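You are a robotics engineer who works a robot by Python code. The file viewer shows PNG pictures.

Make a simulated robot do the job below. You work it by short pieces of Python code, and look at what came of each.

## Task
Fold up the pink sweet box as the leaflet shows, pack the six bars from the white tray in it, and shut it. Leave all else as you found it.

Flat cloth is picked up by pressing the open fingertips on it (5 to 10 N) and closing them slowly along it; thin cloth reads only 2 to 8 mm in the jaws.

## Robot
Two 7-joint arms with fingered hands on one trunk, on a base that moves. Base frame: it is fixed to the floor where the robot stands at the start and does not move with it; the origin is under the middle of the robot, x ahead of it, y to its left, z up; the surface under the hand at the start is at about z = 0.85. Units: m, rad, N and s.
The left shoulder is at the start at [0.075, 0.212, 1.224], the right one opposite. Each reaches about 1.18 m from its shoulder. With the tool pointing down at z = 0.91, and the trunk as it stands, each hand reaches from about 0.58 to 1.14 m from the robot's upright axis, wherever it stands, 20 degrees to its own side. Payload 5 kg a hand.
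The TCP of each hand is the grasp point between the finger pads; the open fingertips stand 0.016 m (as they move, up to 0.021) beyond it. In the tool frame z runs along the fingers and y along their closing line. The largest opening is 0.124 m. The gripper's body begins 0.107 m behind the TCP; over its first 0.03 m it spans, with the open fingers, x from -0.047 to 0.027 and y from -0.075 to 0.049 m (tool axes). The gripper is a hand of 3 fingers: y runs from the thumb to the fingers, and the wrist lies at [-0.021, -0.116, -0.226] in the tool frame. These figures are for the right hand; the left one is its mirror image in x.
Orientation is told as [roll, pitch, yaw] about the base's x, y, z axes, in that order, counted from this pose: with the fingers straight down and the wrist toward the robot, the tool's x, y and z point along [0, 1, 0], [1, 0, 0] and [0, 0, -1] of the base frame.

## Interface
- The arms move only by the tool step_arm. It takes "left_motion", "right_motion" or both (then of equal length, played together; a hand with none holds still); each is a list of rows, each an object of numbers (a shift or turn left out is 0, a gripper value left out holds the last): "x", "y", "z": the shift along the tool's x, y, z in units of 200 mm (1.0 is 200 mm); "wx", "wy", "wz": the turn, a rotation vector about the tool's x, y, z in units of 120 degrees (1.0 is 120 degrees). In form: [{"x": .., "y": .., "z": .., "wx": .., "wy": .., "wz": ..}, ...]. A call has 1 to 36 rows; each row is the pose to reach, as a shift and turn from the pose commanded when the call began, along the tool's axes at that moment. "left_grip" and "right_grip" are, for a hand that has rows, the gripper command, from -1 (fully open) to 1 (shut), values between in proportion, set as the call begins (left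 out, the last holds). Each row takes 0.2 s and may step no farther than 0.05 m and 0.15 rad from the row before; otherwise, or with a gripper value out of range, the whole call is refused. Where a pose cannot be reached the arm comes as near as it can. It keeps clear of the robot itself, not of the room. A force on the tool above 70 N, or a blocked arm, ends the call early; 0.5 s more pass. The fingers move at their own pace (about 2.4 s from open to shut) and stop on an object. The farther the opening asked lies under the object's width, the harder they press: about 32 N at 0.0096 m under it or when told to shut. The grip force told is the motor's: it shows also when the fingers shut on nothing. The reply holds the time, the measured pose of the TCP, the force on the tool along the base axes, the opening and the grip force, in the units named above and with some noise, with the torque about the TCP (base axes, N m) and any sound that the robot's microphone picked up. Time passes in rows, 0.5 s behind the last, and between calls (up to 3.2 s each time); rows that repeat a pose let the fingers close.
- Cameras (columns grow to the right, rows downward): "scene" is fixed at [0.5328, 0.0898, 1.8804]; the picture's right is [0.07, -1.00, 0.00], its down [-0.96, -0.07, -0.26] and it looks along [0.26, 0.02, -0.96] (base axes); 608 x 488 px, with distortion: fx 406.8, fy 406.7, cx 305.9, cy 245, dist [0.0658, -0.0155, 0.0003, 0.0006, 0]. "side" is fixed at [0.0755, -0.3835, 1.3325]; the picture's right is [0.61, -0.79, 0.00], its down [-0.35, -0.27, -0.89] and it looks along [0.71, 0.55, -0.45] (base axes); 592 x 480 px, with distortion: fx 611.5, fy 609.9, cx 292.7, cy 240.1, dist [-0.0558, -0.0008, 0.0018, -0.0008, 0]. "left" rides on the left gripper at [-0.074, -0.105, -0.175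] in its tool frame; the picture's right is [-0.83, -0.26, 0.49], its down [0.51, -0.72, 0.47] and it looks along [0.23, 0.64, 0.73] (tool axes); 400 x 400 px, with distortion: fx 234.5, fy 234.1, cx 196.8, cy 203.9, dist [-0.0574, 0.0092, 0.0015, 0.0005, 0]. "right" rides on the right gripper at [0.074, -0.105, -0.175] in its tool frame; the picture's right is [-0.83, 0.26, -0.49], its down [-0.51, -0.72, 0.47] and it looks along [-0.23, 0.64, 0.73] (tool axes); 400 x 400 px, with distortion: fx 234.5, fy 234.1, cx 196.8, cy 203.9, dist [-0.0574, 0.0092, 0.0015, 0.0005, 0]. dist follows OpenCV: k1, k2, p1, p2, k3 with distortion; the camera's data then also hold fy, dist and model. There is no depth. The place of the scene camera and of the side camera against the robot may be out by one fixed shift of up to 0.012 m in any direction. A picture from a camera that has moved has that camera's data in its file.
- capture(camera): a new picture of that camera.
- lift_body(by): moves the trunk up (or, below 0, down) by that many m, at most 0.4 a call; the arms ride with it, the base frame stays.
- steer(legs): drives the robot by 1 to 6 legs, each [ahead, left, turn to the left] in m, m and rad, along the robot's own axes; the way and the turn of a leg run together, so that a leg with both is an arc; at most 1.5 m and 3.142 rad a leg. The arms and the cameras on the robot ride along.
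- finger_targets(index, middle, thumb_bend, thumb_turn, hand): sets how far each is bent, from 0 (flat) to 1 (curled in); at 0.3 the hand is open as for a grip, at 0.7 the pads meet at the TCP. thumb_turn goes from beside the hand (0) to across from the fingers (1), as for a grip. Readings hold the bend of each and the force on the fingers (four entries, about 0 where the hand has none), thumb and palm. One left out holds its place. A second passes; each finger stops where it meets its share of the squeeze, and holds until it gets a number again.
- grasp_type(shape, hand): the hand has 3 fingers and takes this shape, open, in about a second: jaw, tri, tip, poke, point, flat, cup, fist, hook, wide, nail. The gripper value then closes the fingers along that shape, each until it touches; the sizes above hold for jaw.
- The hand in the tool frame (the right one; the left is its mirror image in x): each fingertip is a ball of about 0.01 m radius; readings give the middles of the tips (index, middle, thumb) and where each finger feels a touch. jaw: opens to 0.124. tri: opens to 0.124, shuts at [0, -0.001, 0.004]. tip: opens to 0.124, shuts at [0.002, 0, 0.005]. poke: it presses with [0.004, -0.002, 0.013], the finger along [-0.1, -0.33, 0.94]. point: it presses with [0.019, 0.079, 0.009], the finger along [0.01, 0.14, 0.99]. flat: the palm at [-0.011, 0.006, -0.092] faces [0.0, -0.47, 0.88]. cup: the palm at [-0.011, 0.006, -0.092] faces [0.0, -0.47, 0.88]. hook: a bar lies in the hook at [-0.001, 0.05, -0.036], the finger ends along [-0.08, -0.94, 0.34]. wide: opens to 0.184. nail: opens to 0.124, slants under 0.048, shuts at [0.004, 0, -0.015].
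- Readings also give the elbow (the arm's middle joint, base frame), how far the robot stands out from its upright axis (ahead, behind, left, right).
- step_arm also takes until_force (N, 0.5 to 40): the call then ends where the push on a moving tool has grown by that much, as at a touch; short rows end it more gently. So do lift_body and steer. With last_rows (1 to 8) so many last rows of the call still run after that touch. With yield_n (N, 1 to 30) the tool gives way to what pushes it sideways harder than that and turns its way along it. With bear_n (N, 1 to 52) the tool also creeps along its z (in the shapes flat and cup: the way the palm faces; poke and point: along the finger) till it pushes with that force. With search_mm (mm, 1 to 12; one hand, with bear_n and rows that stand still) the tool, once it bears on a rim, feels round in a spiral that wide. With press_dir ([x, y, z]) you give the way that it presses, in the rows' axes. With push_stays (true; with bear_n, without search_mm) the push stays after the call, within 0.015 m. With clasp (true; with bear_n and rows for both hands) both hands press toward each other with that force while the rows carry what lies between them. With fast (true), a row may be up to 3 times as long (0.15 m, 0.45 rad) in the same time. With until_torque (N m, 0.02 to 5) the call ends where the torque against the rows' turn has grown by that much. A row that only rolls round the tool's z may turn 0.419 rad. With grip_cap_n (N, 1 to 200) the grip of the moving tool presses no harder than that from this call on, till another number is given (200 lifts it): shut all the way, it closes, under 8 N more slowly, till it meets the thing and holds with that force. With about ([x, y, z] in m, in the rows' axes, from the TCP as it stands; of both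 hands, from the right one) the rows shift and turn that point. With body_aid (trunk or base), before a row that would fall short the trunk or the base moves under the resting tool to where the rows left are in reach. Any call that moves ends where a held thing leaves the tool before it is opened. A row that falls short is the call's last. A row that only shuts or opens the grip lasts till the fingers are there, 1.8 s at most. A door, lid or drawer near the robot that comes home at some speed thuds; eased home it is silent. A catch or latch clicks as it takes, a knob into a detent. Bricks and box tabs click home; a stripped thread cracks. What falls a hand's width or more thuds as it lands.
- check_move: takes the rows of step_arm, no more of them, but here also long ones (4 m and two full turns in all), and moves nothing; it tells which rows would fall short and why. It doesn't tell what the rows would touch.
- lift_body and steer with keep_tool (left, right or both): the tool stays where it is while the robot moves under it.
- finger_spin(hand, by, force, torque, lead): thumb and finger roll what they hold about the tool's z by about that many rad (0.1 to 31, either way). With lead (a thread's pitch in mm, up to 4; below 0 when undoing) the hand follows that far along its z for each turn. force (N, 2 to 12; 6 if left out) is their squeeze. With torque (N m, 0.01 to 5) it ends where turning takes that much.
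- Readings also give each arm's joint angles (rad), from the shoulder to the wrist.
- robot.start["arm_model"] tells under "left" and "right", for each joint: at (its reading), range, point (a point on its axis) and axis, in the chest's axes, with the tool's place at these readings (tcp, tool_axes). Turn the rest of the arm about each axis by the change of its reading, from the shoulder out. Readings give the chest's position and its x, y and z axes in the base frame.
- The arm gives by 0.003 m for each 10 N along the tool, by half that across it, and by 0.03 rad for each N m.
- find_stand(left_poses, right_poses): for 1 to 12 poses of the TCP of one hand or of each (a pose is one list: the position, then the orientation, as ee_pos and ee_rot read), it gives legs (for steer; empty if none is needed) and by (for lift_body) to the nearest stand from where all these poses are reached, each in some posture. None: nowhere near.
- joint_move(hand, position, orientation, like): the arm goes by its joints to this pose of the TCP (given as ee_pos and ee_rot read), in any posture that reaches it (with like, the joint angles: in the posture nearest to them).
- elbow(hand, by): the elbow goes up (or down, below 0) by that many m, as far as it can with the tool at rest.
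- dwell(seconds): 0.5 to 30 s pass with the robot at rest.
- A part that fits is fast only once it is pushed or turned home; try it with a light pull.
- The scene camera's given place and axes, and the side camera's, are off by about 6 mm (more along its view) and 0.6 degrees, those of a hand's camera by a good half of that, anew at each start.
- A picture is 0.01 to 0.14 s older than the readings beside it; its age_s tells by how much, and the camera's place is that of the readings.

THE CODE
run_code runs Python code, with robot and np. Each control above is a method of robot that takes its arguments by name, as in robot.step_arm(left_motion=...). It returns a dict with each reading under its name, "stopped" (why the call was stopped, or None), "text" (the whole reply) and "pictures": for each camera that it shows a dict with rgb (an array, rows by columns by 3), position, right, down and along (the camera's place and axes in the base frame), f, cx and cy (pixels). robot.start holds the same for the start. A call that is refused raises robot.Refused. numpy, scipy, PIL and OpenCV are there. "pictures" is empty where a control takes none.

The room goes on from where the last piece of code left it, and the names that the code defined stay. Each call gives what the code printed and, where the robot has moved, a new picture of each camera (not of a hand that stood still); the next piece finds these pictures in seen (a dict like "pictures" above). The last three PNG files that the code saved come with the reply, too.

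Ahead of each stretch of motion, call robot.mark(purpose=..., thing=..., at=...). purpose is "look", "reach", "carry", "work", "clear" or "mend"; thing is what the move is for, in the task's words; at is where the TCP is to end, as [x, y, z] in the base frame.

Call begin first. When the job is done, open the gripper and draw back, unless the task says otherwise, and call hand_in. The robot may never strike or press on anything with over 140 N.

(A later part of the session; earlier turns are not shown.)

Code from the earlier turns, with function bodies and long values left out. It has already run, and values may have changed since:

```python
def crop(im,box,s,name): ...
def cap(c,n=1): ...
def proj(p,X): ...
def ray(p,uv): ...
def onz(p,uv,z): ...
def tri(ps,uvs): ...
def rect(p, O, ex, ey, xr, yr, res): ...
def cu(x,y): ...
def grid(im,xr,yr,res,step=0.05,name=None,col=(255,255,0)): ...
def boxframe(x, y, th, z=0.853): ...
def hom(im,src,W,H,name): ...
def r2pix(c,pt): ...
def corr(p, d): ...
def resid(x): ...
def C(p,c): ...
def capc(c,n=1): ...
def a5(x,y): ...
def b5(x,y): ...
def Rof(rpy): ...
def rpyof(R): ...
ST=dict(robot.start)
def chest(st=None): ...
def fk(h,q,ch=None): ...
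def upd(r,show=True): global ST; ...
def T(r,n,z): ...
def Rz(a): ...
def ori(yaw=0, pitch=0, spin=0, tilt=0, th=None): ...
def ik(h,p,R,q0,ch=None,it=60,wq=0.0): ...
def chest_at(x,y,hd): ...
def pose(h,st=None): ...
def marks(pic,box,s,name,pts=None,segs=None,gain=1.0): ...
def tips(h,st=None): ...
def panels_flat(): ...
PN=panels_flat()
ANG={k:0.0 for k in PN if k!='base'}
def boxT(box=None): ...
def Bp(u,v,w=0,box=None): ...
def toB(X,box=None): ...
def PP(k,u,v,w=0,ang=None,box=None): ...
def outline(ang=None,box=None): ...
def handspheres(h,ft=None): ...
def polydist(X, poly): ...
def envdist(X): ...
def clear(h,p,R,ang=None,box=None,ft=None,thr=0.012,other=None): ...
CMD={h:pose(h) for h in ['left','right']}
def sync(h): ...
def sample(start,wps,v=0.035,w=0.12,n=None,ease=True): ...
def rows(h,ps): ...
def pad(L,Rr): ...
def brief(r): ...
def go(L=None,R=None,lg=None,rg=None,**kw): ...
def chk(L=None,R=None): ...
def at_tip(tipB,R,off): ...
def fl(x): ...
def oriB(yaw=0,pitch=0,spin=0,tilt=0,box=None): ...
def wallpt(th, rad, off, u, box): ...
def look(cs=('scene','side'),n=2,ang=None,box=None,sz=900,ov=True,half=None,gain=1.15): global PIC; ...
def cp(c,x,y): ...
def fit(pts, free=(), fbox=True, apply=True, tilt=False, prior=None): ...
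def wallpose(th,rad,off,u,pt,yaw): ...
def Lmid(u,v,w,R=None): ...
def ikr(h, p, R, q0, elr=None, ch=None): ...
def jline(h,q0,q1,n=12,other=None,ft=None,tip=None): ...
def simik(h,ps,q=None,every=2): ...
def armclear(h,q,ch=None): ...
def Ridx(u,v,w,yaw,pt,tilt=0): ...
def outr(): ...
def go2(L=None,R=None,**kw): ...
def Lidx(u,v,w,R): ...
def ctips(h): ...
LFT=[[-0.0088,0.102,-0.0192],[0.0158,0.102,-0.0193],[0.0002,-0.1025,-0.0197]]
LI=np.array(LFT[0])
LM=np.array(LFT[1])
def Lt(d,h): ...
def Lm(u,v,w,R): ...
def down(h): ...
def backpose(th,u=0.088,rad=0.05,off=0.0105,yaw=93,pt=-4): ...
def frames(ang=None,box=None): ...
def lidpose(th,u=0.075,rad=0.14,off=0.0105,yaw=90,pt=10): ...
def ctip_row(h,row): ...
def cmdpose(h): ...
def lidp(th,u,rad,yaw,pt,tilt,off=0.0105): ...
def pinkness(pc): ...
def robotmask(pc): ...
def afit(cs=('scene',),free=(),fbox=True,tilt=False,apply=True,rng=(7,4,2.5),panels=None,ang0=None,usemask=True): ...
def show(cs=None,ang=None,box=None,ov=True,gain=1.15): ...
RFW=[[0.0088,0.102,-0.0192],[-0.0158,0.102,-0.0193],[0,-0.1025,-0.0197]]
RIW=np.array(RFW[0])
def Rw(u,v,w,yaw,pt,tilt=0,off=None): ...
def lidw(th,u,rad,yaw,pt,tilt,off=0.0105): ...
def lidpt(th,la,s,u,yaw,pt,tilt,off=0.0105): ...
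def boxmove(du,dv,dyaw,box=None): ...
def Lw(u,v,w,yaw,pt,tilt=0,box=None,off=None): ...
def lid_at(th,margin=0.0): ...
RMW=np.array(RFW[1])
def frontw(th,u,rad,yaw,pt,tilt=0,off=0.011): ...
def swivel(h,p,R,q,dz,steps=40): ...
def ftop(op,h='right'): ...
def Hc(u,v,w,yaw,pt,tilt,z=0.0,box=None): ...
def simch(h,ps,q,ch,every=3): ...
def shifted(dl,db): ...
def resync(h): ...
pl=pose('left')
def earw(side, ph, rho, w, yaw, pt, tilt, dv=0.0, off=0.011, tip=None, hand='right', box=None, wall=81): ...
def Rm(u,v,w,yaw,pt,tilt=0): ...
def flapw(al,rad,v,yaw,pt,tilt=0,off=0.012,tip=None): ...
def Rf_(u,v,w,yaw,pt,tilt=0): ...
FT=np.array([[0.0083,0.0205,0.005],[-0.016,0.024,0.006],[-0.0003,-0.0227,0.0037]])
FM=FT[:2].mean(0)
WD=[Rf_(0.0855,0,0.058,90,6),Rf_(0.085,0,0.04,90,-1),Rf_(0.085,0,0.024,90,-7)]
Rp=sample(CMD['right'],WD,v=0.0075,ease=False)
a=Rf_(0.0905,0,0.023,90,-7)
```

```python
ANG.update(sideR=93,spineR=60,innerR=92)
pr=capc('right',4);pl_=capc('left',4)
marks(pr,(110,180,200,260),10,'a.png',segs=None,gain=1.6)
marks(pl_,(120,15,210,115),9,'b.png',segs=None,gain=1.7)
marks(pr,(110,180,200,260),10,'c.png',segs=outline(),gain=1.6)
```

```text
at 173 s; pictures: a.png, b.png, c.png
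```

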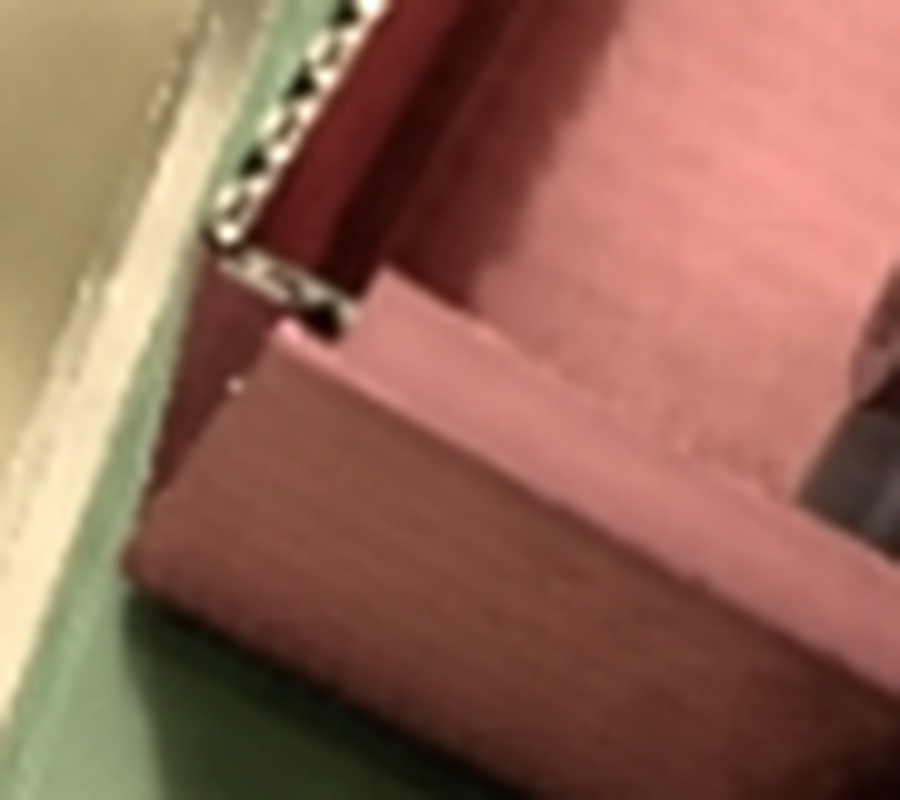

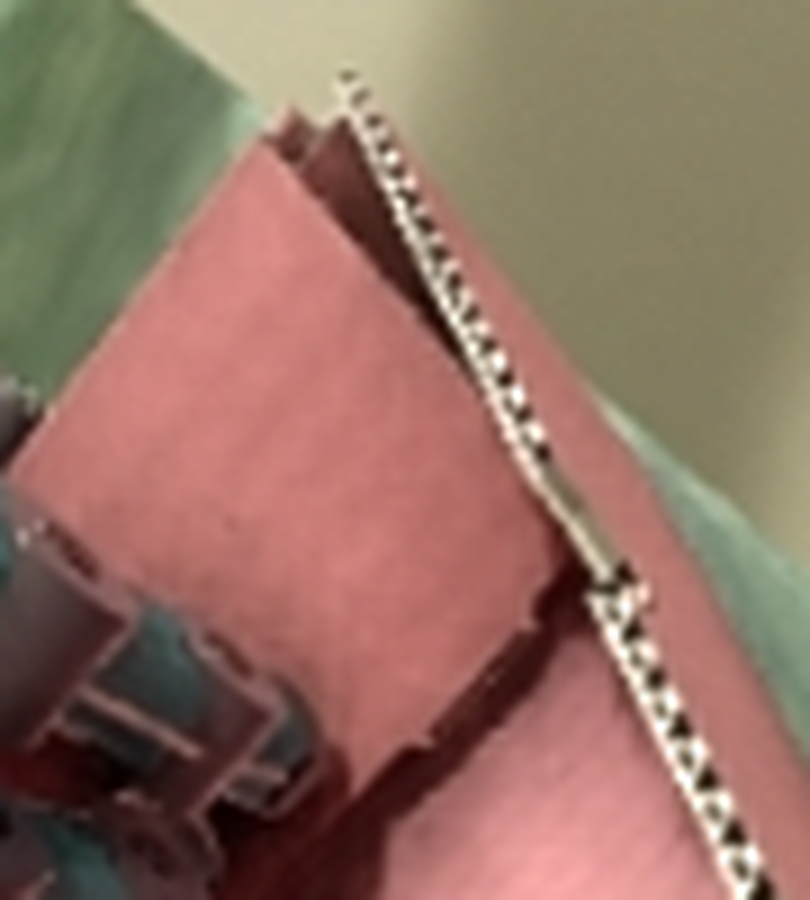

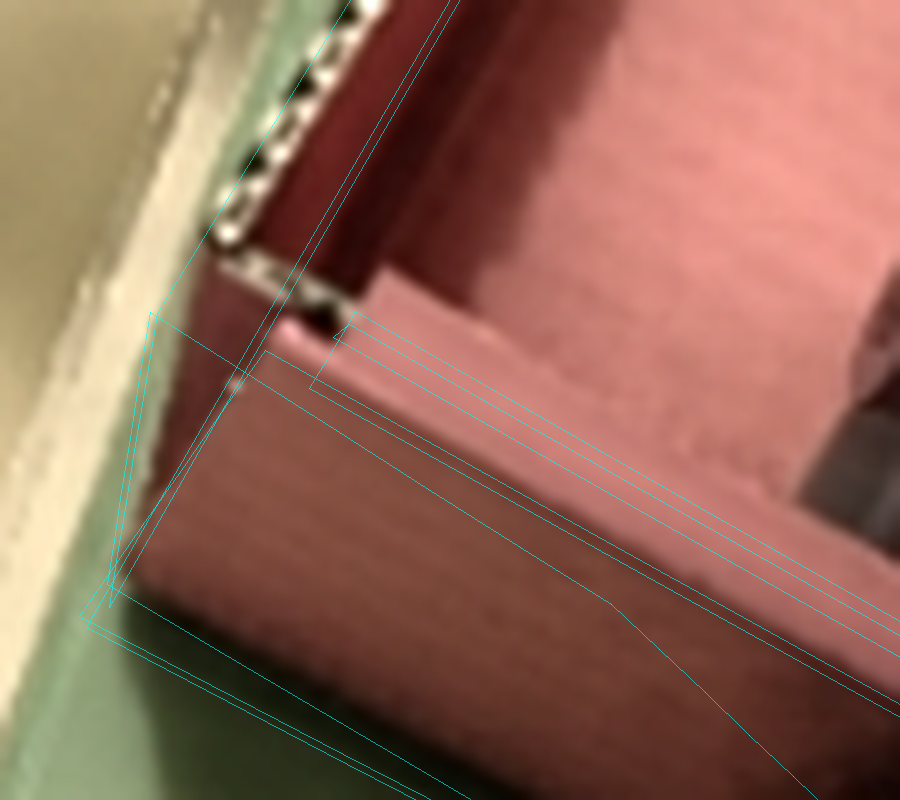

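```python
ANG.update(sideR=92,spineR=60,innerR=93,back=82,front=81,earBL=-8,earFL=0,earFR=90,earBR=90)
resync('left');resync('right');pr=pose('right');FTR=np.array(ST['right_fingertips'])
def earl(side,ph,rho,w,yaw,pt,tilt,dv=0.0,**k): return earw(side,ph,rho,w,-yaw,pt,-tilt,dv,hand='left',**k)
pm,Rm_=pose('left')
s0=earl(1,-8,0.046,0.038,0,-3,34,0.005)
WL=[(pm+[0,0,0.035],Rm_),Lw(-0.07,-0.005,0.085,-66,-10,2),Lw(-0.15,0.01,0.095,-34,-5,-14),Lw(-0.188,0.06,0.088,-10,-3,-28),Lw(-0.184,0.103,0.07,0,-3,-34),s0]
Lp=sample(CMD['left'],WL,v=0.036,w=0.125)
for i,a in enumerate(Lp): print(i,np.round(toB(a[0]+np.array(LFT)@a[1].T)[[0,2]],3).tolist(),clear('left',*a,ft=LFT,thr=0.012,other=(*pr,FTR)))
q=simik('left',Lp,every=4)
print(np.round(toB(CMD['right'][0]+CMD['right'][1]@FM),4))
```

```text
0 [[-0.013, 0.001, 0.005], [-0.213, -0.006, 0.048]] {'index-table': -3.1, 'middle-table': 3.0, 'index-base': -5.4, 'middle-base': 0.7}
1 [[-0.011, 0.003, 0.044], [-0.214, -0.006, 0.072]] {}
2 [[-0.019, 0.007, 0.062], [-0.22, -0.021, 0.091]] {}
3 [[-0.037, 0.002, 0.076], [-0.235, -0.044, 0.107]] {}
4 [[-0.059, -0.004, 0.084], [-0.25, -0.068, 0.118]] {}
5 [[-0.075, -0.004, 0.086], [-0.26, -0.086, 0.12]] {}
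6 [[-0.091, -0.003, 0.089], [-0.268, -0.102, 0.118]] {}
7 [[-0.108, -0.001, 0.092], [-0.275, -0.118, 0.115]] {}
8 [[-0.124, 0.001, 0.093], [-0.279, -0.132, 0.113]] {}
9 [[-0.139, 0.004, 0.095], [-0.279, -0.144, 0.112]] {}
10 [[-0.15, 0.01, 0.095], [-0.275, -0.151, 0.111]] {}
11 [[-0.159, 0.018, 0.096], [-0.268, -0.155, 0.107]] {}
12 [[-0.169, 0.03, 0.095], [-0.259, -0.153, 0.104]] {}
13 [[-0.178, 0.043, 0.093], [-0.25, -0.148, 0.099]] {}
14 [[-0.187, 0.057, 0.089], [-0.239, -0.14, 0.095]] {}
15 [[-0.189, 0.082, 0.082], [-0.221, -0.12, 0.086]] {}
16 [[-0.182, 0.104, 0.068], [-0.196, -0.101, 0.072]] {}
17 [[-0.166, 0.102, 0.049], [-0.18, -0.102, 0.053]] {'index-earBL': 7.2, 'middle-earBL': 9.3}
18 [[-0.158, 0.098, 0.038], [-0.172, -0.106, 0.042]] {'index-earBL': 0.7, 'middle-earBL': 4.0, 'thumb-earFL': 8.1}
0 [ 0.96  0.32 -0.88  1.52  0.96 -1.34 -0.96] 0.0 el -0.58 0.25 1.03 {}
4 [ 0.95  0.39 -0.76  1.67  1.01 -1.5  -0.58] 0.0 el -0.62 0.24 1.04 {}
8 [ 0.82  0.47 -0.6   1.76  1.02 -1.48 -0.21] 0.0 el -0.66 0.19 1.02 {}
12 [ 0.69  0.46 -0.45  1.8   0.96 -1.39  0.14] 0.0 el -0.66 0.14 0.98 {}
16 [ 0.62  0.32 -0.37  1.69  0.8  -1.21  0.44] 0.0 el -0.59 0.13 0.95 {}
18 [ 0.59  0.29 -0.4   1.68  0.76 -1.16  0.44] 0.0002 el -0.58 0.12 0.94 {}
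[0.0905 0.     0.023 ]
at 173 s; pictures: scene, side
```

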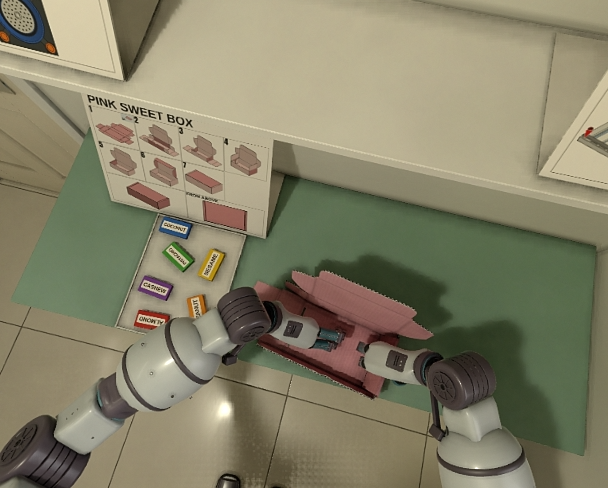

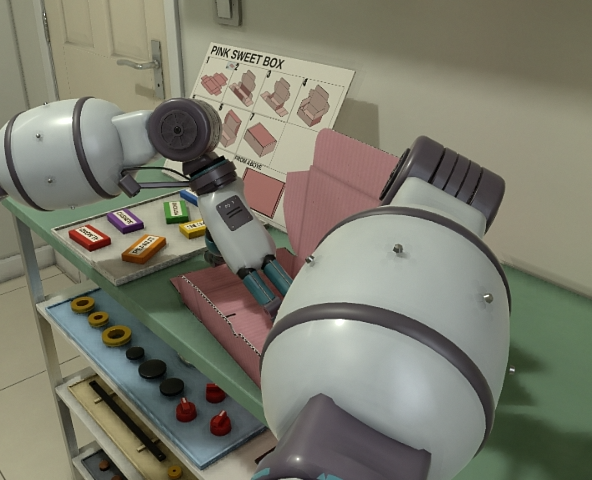

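```python
a=Rf_(0.0835,0,0.0205,90,-7)
Rp=sample(CMD['right'],[a],n=2,ease=False)
Lp=[CMD['left']]+Lp
robot.mark(purpose='reach',thing='back left ear of the pink box',at=fl(Lp[-1][0]))
r=go2(Lp,Rp)
print(ST['right_fingertips'],ST['right_gripper_force'])
look(['scene','left','right']);afit(('scene',),free=('back',),fbox=True,rng=(4,2),panels=['tuck','dustR','dustL','innerL','sideL','base','front']);show()
```

```text
t 177.3 stopped: None
  * left_touch: [-, -, [0.0014, -0.0772, -0.0215]]
  * right_touch: [[0.0064, 0.01, 0.0069], [-0.0209, 0.0132, 0.0109], [-0.001, -0.0114, 0.0021]]
  * left joints allow a turn about the tool's z of: [3.142, -1.396]
  * right joints allow a turn about the tool's z of: [3.491, -2.443]
  left tipsB [[-159, 96, 41], [-179, 97, 26], [-174, -108, 45]] F [0.0, 0.9, 1.9] ff [0.0, 0.1, 0.1, 0.0, 2.2, 0.1] op 0.1839 err [0.4 2.1 2.6] elbow rnz -0.58 0.12 0.94
  right tipsB [[89, -9, 26], [87, 15, 26], [124, -1, 32]] F [-3.2, -2.8, 9.0] ff [17.8, 6.3, 0.0, 0.1, 28.7, 0.0] op 0.0195 err [ 2.1 -0.8  4. ] elbow rnz 0.27 0.14 1.06
[[0.0071, 0.0161, 0.0044], [-0.0168, 0.0181, 0.0042], [-0.0009, -0.0192, 0.0031]] 31.7
scene crop (212, 248, 455, 421) scale 3.7
left crop (0, 0, 400, 400) scale 2.2
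right crop (0, 0, 400, 400) scale 2.2
box r -0.0913 n 0.5668 yaw -10.0 [0.8523] {'back': 82.2} n 67 med res 0.15 {}
at 177 s; pictures: scene, right, left, side, a.png, b.png, c.png
```

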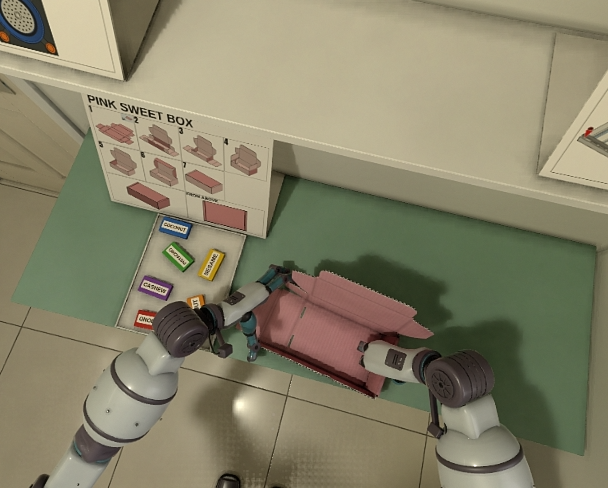

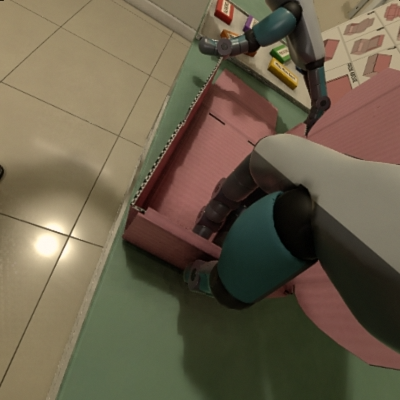

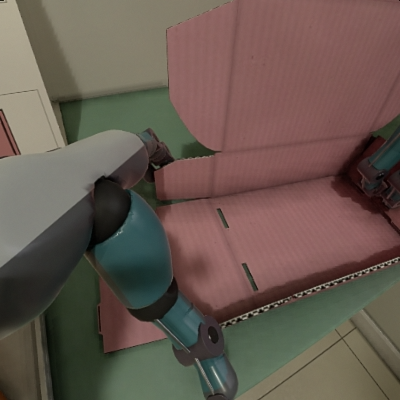

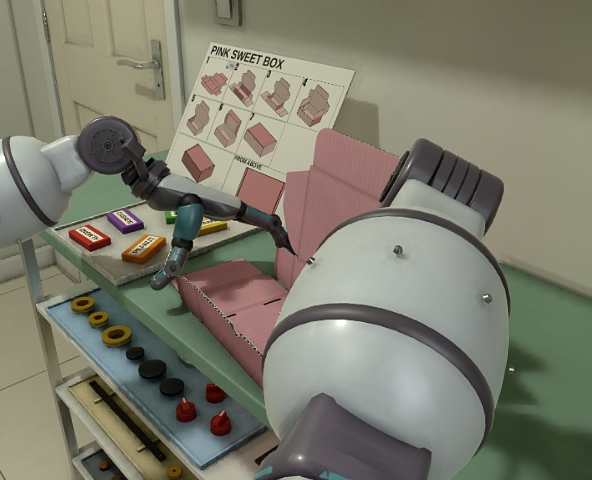

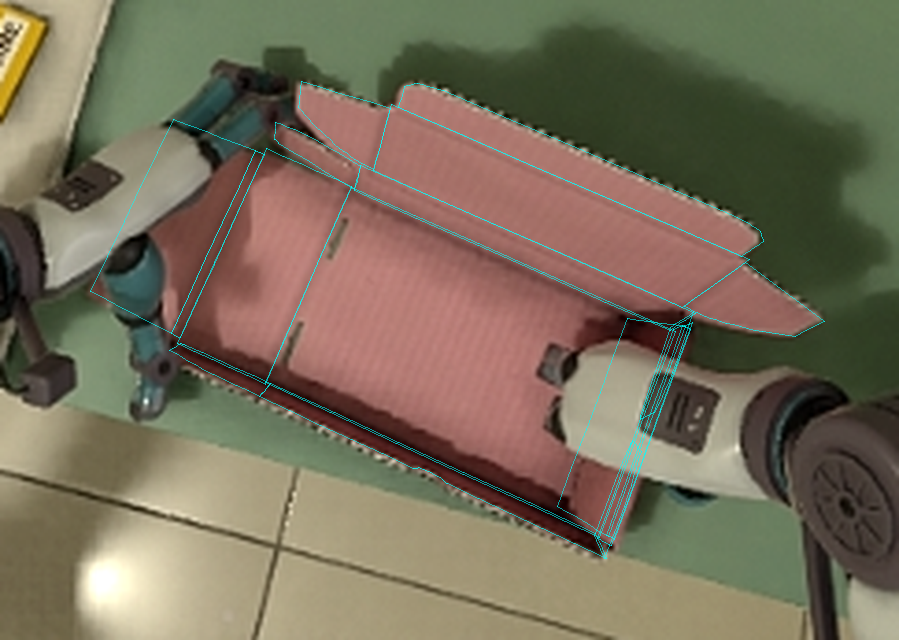

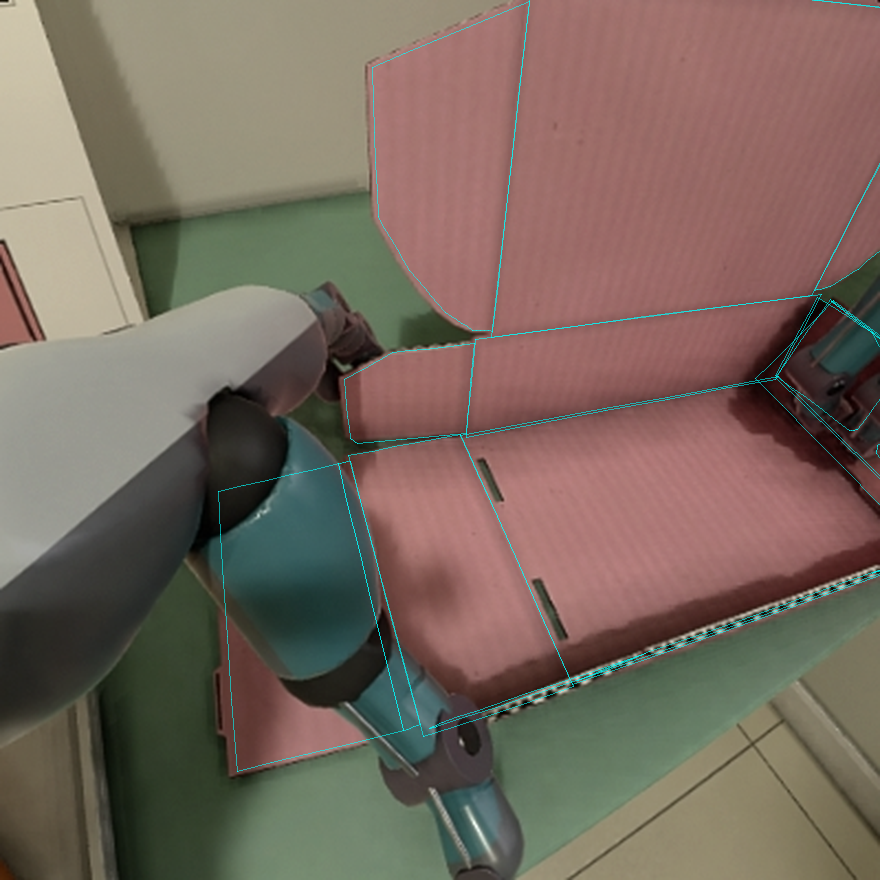

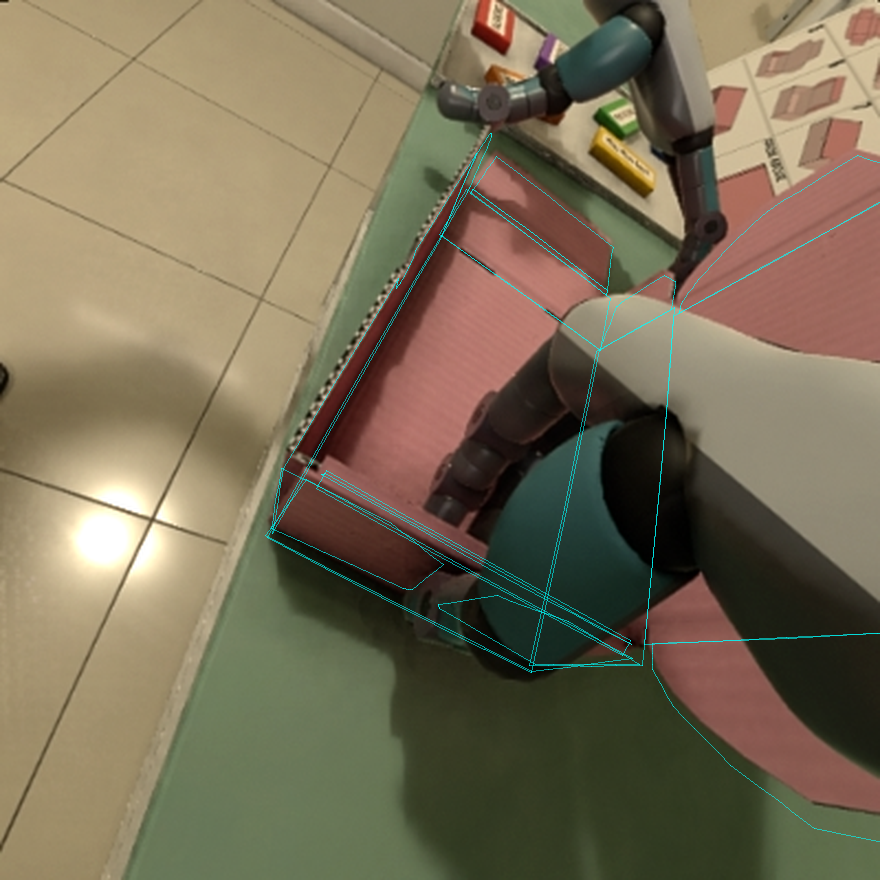

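```python
import inspect
import dis
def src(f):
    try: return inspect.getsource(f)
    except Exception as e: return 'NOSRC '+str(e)
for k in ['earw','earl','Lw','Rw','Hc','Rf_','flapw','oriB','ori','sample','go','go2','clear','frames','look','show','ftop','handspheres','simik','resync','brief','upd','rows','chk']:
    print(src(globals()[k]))
```

```text
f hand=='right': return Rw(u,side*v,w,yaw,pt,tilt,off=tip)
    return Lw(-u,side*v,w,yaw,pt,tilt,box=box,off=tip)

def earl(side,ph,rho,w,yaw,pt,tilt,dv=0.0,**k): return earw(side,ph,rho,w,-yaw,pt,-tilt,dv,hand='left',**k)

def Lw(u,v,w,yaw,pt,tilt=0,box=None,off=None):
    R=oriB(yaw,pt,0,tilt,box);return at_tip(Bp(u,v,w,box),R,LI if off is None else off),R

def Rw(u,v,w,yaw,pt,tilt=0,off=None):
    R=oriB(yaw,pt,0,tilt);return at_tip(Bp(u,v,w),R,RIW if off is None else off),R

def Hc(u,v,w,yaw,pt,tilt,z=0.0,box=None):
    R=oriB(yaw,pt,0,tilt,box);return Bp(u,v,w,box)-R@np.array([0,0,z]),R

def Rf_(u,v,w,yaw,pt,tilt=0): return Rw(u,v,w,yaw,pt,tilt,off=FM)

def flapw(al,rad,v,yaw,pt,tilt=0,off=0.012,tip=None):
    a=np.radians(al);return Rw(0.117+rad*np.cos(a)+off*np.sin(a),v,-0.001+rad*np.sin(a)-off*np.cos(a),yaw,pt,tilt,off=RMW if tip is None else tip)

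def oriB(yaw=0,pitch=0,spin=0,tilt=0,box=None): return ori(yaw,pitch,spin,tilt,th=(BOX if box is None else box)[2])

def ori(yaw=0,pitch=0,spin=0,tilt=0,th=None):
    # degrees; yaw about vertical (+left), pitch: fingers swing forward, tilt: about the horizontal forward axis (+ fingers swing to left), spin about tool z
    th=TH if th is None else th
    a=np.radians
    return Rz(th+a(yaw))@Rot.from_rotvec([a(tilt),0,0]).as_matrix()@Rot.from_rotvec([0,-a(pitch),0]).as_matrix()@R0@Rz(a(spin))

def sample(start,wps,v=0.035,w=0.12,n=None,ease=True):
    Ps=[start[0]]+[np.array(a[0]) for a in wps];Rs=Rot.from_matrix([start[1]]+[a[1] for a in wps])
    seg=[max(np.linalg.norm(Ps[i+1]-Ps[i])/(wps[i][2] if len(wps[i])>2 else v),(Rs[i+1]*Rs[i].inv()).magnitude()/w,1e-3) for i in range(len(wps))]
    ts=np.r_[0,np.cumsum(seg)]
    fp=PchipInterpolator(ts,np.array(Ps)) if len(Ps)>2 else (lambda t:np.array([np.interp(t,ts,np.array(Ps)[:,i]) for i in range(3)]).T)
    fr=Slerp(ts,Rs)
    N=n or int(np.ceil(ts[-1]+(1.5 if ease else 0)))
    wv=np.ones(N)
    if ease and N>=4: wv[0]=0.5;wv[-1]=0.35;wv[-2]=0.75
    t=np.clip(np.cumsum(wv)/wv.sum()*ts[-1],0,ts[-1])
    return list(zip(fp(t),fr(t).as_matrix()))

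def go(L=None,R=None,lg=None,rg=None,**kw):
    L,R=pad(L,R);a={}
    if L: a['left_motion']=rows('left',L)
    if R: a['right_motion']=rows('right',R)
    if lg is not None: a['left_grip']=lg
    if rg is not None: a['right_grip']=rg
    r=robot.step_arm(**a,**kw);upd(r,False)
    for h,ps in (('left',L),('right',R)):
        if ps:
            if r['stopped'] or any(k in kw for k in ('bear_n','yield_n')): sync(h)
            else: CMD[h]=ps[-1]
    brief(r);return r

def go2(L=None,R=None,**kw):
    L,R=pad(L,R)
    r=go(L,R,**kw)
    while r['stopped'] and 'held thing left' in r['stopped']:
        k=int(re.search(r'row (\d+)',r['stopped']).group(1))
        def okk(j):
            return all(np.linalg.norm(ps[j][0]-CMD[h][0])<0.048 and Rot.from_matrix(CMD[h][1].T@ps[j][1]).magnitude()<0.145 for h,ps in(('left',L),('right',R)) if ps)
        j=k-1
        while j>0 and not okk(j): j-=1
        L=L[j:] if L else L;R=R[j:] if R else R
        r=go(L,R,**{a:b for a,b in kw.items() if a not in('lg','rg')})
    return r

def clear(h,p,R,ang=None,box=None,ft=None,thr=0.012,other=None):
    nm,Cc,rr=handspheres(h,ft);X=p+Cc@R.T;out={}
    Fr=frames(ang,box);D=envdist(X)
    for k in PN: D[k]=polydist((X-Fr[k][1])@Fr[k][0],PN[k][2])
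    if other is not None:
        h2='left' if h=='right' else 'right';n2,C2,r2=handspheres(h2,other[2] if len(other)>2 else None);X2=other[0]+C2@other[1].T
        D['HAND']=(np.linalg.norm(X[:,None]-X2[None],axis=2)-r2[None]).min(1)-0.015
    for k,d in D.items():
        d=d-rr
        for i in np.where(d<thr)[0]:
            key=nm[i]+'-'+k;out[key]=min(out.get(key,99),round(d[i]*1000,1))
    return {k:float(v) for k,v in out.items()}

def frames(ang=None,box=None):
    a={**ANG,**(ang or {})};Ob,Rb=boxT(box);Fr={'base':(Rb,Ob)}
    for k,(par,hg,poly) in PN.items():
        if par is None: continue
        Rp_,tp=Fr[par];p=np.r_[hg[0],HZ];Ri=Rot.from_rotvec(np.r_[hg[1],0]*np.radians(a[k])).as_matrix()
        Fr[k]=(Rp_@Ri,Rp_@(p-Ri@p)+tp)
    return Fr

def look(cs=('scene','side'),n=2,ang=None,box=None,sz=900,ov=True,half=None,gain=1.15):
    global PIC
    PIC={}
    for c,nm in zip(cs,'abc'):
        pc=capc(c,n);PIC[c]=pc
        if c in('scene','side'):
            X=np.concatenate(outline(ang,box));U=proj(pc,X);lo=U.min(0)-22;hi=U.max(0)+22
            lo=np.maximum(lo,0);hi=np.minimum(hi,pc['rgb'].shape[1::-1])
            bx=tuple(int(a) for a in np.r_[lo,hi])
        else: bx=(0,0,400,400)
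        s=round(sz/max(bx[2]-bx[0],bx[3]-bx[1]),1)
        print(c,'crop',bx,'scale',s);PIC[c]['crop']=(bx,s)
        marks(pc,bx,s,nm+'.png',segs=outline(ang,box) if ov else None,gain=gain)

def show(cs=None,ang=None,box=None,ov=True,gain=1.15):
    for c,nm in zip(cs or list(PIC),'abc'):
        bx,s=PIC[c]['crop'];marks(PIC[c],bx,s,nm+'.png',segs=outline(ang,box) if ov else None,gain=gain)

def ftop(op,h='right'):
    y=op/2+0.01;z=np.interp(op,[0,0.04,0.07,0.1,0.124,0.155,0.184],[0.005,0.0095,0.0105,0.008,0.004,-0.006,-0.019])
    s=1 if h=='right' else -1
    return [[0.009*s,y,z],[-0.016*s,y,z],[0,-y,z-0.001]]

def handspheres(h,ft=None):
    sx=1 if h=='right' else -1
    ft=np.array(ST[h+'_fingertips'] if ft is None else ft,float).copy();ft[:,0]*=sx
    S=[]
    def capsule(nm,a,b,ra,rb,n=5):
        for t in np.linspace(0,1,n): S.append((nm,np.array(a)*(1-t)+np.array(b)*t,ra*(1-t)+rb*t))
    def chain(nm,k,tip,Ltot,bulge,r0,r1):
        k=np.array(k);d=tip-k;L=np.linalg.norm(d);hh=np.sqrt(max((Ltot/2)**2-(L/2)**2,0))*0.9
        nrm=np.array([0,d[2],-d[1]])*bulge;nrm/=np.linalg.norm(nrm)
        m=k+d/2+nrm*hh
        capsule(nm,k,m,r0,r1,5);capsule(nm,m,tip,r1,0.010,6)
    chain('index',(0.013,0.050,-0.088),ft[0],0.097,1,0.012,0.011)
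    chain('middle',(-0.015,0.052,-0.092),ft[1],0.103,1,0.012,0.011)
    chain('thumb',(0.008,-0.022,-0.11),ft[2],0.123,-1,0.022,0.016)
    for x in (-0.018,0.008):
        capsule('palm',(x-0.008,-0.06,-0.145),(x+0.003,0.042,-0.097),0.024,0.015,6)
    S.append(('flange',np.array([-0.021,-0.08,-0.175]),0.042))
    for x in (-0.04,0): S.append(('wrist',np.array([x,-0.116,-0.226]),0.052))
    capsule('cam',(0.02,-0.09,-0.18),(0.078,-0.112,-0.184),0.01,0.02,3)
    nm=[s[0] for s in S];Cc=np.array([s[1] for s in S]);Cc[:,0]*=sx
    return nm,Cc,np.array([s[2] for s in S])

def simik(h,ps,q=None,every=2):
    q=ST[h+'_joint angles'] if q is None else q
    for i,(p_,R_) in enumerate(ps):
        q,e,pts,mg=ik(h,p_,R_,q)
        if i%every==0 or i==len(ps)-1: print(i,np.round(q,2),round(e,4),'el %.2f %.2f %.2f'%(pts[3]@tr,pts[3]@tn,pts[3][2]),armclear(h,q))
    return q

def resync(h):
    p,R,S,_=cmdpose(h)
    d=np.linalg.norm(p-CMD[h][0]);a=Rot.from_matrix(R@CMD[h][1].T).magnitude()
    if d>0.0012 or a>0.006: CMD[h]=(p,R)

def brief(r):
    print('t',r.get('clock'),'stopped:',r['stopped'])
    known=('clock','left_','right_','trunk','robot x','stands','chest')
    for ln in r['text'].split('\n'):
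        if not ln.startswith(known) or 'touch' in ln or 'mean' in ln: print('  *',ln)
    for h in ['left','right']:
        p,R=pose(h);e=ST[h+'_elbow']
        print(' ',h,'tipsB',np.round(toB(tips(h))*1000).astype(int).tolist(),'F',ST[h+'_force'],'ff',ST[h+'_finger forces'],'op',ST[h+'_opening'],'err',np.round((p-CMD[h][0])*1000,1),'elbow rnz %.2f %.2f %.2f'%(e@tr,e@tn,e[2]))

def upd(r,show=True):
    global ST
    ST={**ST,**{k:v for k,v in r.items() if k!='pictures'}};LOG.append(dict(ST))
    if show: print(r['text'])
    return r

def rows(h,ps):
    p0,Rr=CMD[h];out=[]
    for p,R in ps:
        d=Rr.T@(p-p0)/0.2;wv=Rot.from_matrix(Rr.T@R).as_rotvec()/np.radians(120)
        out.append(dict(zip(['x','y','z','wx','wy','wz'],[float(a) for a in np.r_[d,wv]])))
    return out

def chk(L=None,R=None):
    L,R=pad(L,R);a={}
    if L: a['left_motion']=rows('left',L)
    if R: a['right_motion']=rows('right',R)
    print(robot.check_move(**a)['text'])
at 177 s; pictures: none, as the robot has not moved
```

```python
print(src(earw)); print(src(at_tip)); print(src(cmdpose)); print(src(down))
print(PN.keys())
for k,v in PN.items(): print(k,v[0],v[1],np.round(np.array(v[2]),4).tolist())
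print(RIW,RMW,RFW,LI,LM,LFT,FM,FT)
print({k:v for k,v in ST.items() if k!='text'})
look(('scene','side','left'))
```

```text
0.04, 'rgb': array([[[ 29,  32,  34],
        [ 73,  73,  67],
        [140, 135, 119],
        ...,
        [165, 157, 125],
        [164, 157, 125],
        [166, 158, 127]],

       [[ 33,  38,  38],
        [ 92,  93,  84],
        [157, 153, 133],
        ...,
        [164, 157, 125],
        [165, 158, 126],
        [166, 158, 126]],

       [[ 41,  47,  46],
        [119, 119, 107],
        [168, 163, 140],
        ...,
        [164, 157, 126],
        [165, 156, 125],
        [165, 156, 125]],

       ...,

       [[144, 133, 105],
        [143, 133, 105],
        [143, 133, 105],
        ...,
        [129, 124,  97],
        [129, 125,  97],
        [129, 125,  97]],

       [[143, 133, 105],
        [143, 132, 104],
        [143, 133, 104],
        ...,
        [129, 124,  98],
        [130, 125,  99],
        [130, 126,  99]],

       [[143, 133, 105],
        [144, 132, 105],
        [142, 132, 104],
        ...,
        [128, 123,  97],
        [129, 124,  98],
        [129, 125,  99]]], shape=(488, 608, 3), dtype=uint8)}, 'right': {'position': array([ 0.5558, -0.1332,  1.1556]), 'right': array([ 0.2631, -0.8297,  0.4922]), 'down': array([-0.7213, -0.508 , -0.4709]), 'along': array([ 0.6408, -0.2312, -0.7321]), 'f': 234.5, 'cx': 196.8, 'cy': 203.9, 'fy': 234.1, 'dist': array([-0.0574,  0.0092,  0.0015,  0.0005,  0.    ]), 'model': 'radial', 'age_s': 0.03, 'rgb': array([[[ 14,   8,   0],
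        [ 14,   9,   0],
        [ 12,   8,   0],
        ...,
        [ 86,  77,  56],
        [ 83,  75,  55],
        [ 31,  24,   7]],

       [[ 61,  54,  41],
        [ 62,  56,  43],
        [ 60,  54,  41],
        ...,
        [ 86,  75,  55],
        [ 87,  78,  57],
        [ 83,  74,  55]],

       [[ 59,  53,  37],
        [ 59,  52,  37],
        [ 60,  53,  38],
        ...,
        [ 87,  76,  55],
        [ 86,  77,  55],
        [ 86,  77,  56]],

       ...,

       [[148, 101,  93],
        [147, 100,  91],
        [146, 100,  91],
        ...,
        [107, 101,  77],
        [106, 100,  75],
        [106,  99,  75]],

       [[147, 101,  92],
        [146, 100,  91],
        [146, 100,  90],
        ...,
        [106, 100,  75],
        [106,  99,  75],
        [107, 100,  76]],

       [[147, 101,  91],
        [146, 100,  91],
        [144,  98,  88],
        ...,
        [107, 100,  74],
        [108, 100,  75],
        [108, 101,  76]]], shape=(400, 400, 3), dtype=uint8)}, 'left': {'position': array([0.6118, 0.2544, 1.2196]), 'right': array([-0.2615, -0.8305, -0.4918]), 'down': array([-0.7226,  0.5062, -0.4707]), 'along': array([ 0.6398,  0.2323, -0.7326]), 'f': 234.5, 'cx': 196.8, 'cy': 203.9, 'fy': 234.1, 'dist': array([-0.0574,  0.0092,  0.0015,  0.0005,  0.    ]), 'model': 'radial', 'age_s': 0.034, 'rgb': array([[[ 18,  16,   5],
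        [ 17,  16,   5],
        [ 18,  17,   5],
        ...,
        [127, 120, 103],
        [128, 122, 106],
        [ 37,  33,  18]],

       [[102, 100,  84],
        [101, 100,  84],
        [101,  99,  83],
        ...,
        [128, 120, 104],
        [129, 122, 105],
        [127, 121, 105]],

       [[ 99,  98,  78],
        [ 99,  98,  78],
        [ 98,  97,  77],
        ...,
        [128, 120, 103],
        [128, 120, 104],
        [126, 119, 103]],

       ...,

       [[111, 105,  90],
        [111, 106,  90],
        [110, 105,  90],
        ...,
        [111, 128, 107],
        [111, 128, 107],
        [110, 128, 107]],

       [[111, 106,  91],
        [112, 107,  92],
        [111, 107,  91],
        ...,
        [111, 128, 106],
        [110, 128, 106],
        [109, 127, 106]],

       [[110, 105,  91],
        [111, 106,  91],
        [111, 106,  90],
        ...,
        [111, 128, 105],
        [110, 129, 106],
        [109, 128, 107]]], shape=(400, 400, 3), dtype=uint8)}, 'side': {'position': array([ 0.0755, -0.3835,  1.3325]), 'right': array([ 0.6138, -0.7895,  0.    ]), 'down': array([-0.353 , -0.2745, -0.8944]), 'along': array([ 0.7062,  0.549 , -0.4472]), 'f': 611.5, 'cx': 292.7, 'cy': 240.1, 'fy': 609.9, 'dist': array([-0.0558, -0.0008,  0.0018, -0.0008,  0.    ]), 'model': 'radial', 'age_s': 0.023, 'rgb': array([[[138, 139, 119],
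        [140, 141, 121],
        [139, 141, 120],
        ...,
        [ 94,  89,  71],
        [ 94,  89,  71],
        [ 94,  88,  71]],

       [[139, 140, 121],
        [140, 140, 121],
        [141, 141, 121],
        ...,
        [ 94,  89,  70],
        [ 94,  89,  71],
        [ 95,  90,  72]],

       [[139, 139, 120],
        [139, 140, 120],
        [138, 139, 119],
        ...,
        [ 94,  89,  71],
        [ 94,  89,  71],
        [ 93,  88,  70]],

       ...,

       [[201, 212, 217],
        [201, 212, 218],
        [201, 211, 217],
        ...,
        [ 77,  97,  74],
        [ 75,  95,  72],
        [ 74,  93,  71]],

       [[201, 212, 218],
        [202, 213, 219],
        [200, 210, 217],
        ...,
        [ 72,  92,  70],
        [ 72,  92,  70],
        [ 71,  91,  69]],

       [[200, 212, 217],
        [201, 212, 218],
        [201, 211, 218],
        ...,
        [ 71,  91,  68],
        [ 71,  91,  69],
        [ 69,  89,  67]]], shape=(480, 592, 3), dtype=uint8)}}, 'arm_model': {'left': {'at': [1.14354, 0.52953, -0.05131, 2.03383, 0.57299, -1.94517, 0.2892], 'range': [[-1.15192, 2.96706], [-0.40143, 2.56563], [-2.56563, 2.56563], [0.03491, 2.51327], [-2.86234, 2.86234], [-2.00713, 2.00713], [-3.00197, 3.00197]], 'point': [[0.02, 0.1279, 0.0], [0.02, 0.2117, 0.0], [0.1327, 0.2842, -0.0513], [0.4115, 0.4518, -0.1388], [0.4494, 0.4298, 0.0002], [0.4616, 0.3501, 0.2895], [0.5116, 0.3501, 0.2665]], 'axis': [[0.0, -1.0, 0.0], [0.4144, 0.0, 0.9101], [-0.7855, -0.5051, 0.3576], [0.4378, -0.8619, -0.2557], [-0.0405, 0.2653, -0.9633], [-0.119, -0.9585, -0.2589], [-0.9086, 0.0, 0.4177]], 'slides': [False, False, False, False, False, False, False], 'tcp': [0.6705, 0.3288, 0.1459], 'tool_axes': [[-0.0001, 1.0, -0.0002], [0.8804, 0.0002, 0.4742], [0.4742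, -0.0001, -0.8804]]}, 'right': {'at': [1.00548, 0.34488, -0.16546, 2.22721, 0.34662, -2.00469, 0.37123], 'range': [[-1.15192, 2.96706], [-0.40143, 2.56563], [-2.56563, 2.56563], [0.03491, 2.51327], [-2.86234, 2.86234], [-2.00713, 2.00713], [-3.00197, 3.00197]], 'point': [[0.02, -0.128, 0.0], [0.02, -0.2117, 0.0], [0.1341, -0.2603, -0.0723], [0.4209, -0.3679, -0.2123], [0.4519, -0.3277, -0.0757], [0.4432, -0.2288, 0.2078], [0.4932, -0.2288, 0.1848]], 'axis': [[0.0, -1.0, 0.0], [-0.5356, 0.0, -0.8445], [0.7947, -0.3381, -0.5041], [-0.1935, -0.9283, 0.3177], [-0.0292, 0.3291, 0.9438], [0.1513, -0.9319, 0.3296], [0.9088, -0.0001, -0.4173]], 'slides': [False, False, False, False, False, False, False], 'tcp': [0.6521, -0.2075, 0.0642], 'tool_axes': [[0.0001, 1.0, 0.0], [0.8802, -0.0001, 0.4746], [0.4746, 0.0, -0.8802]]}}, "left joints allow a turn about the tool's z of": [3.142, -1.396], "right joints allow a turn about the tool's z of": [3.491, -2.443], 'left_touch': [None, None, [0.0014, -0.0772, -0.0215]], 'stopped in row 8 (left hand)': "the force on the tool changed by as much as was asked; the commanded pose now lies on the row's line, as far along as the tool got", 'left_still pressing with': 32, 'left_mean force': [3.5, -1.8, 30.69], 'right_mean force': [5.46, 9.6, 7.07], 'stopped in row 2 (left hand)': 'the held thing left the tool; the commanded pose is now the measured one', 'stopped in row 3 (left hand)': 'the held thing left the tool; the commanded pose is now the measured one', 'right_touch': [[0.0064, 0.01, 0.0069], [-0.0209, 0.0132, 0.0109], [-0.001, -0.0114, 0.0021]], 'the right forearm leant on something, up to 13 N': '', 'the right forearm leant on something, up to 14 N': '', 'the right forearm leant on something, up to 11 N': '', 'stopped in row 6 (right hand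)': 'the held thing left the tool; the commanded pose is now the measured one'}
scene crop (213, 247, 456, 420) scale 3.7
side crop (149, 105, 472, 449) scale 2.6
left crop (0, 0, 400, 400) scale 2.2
at 177 s; pictures: a.png, b.png, c.png
```

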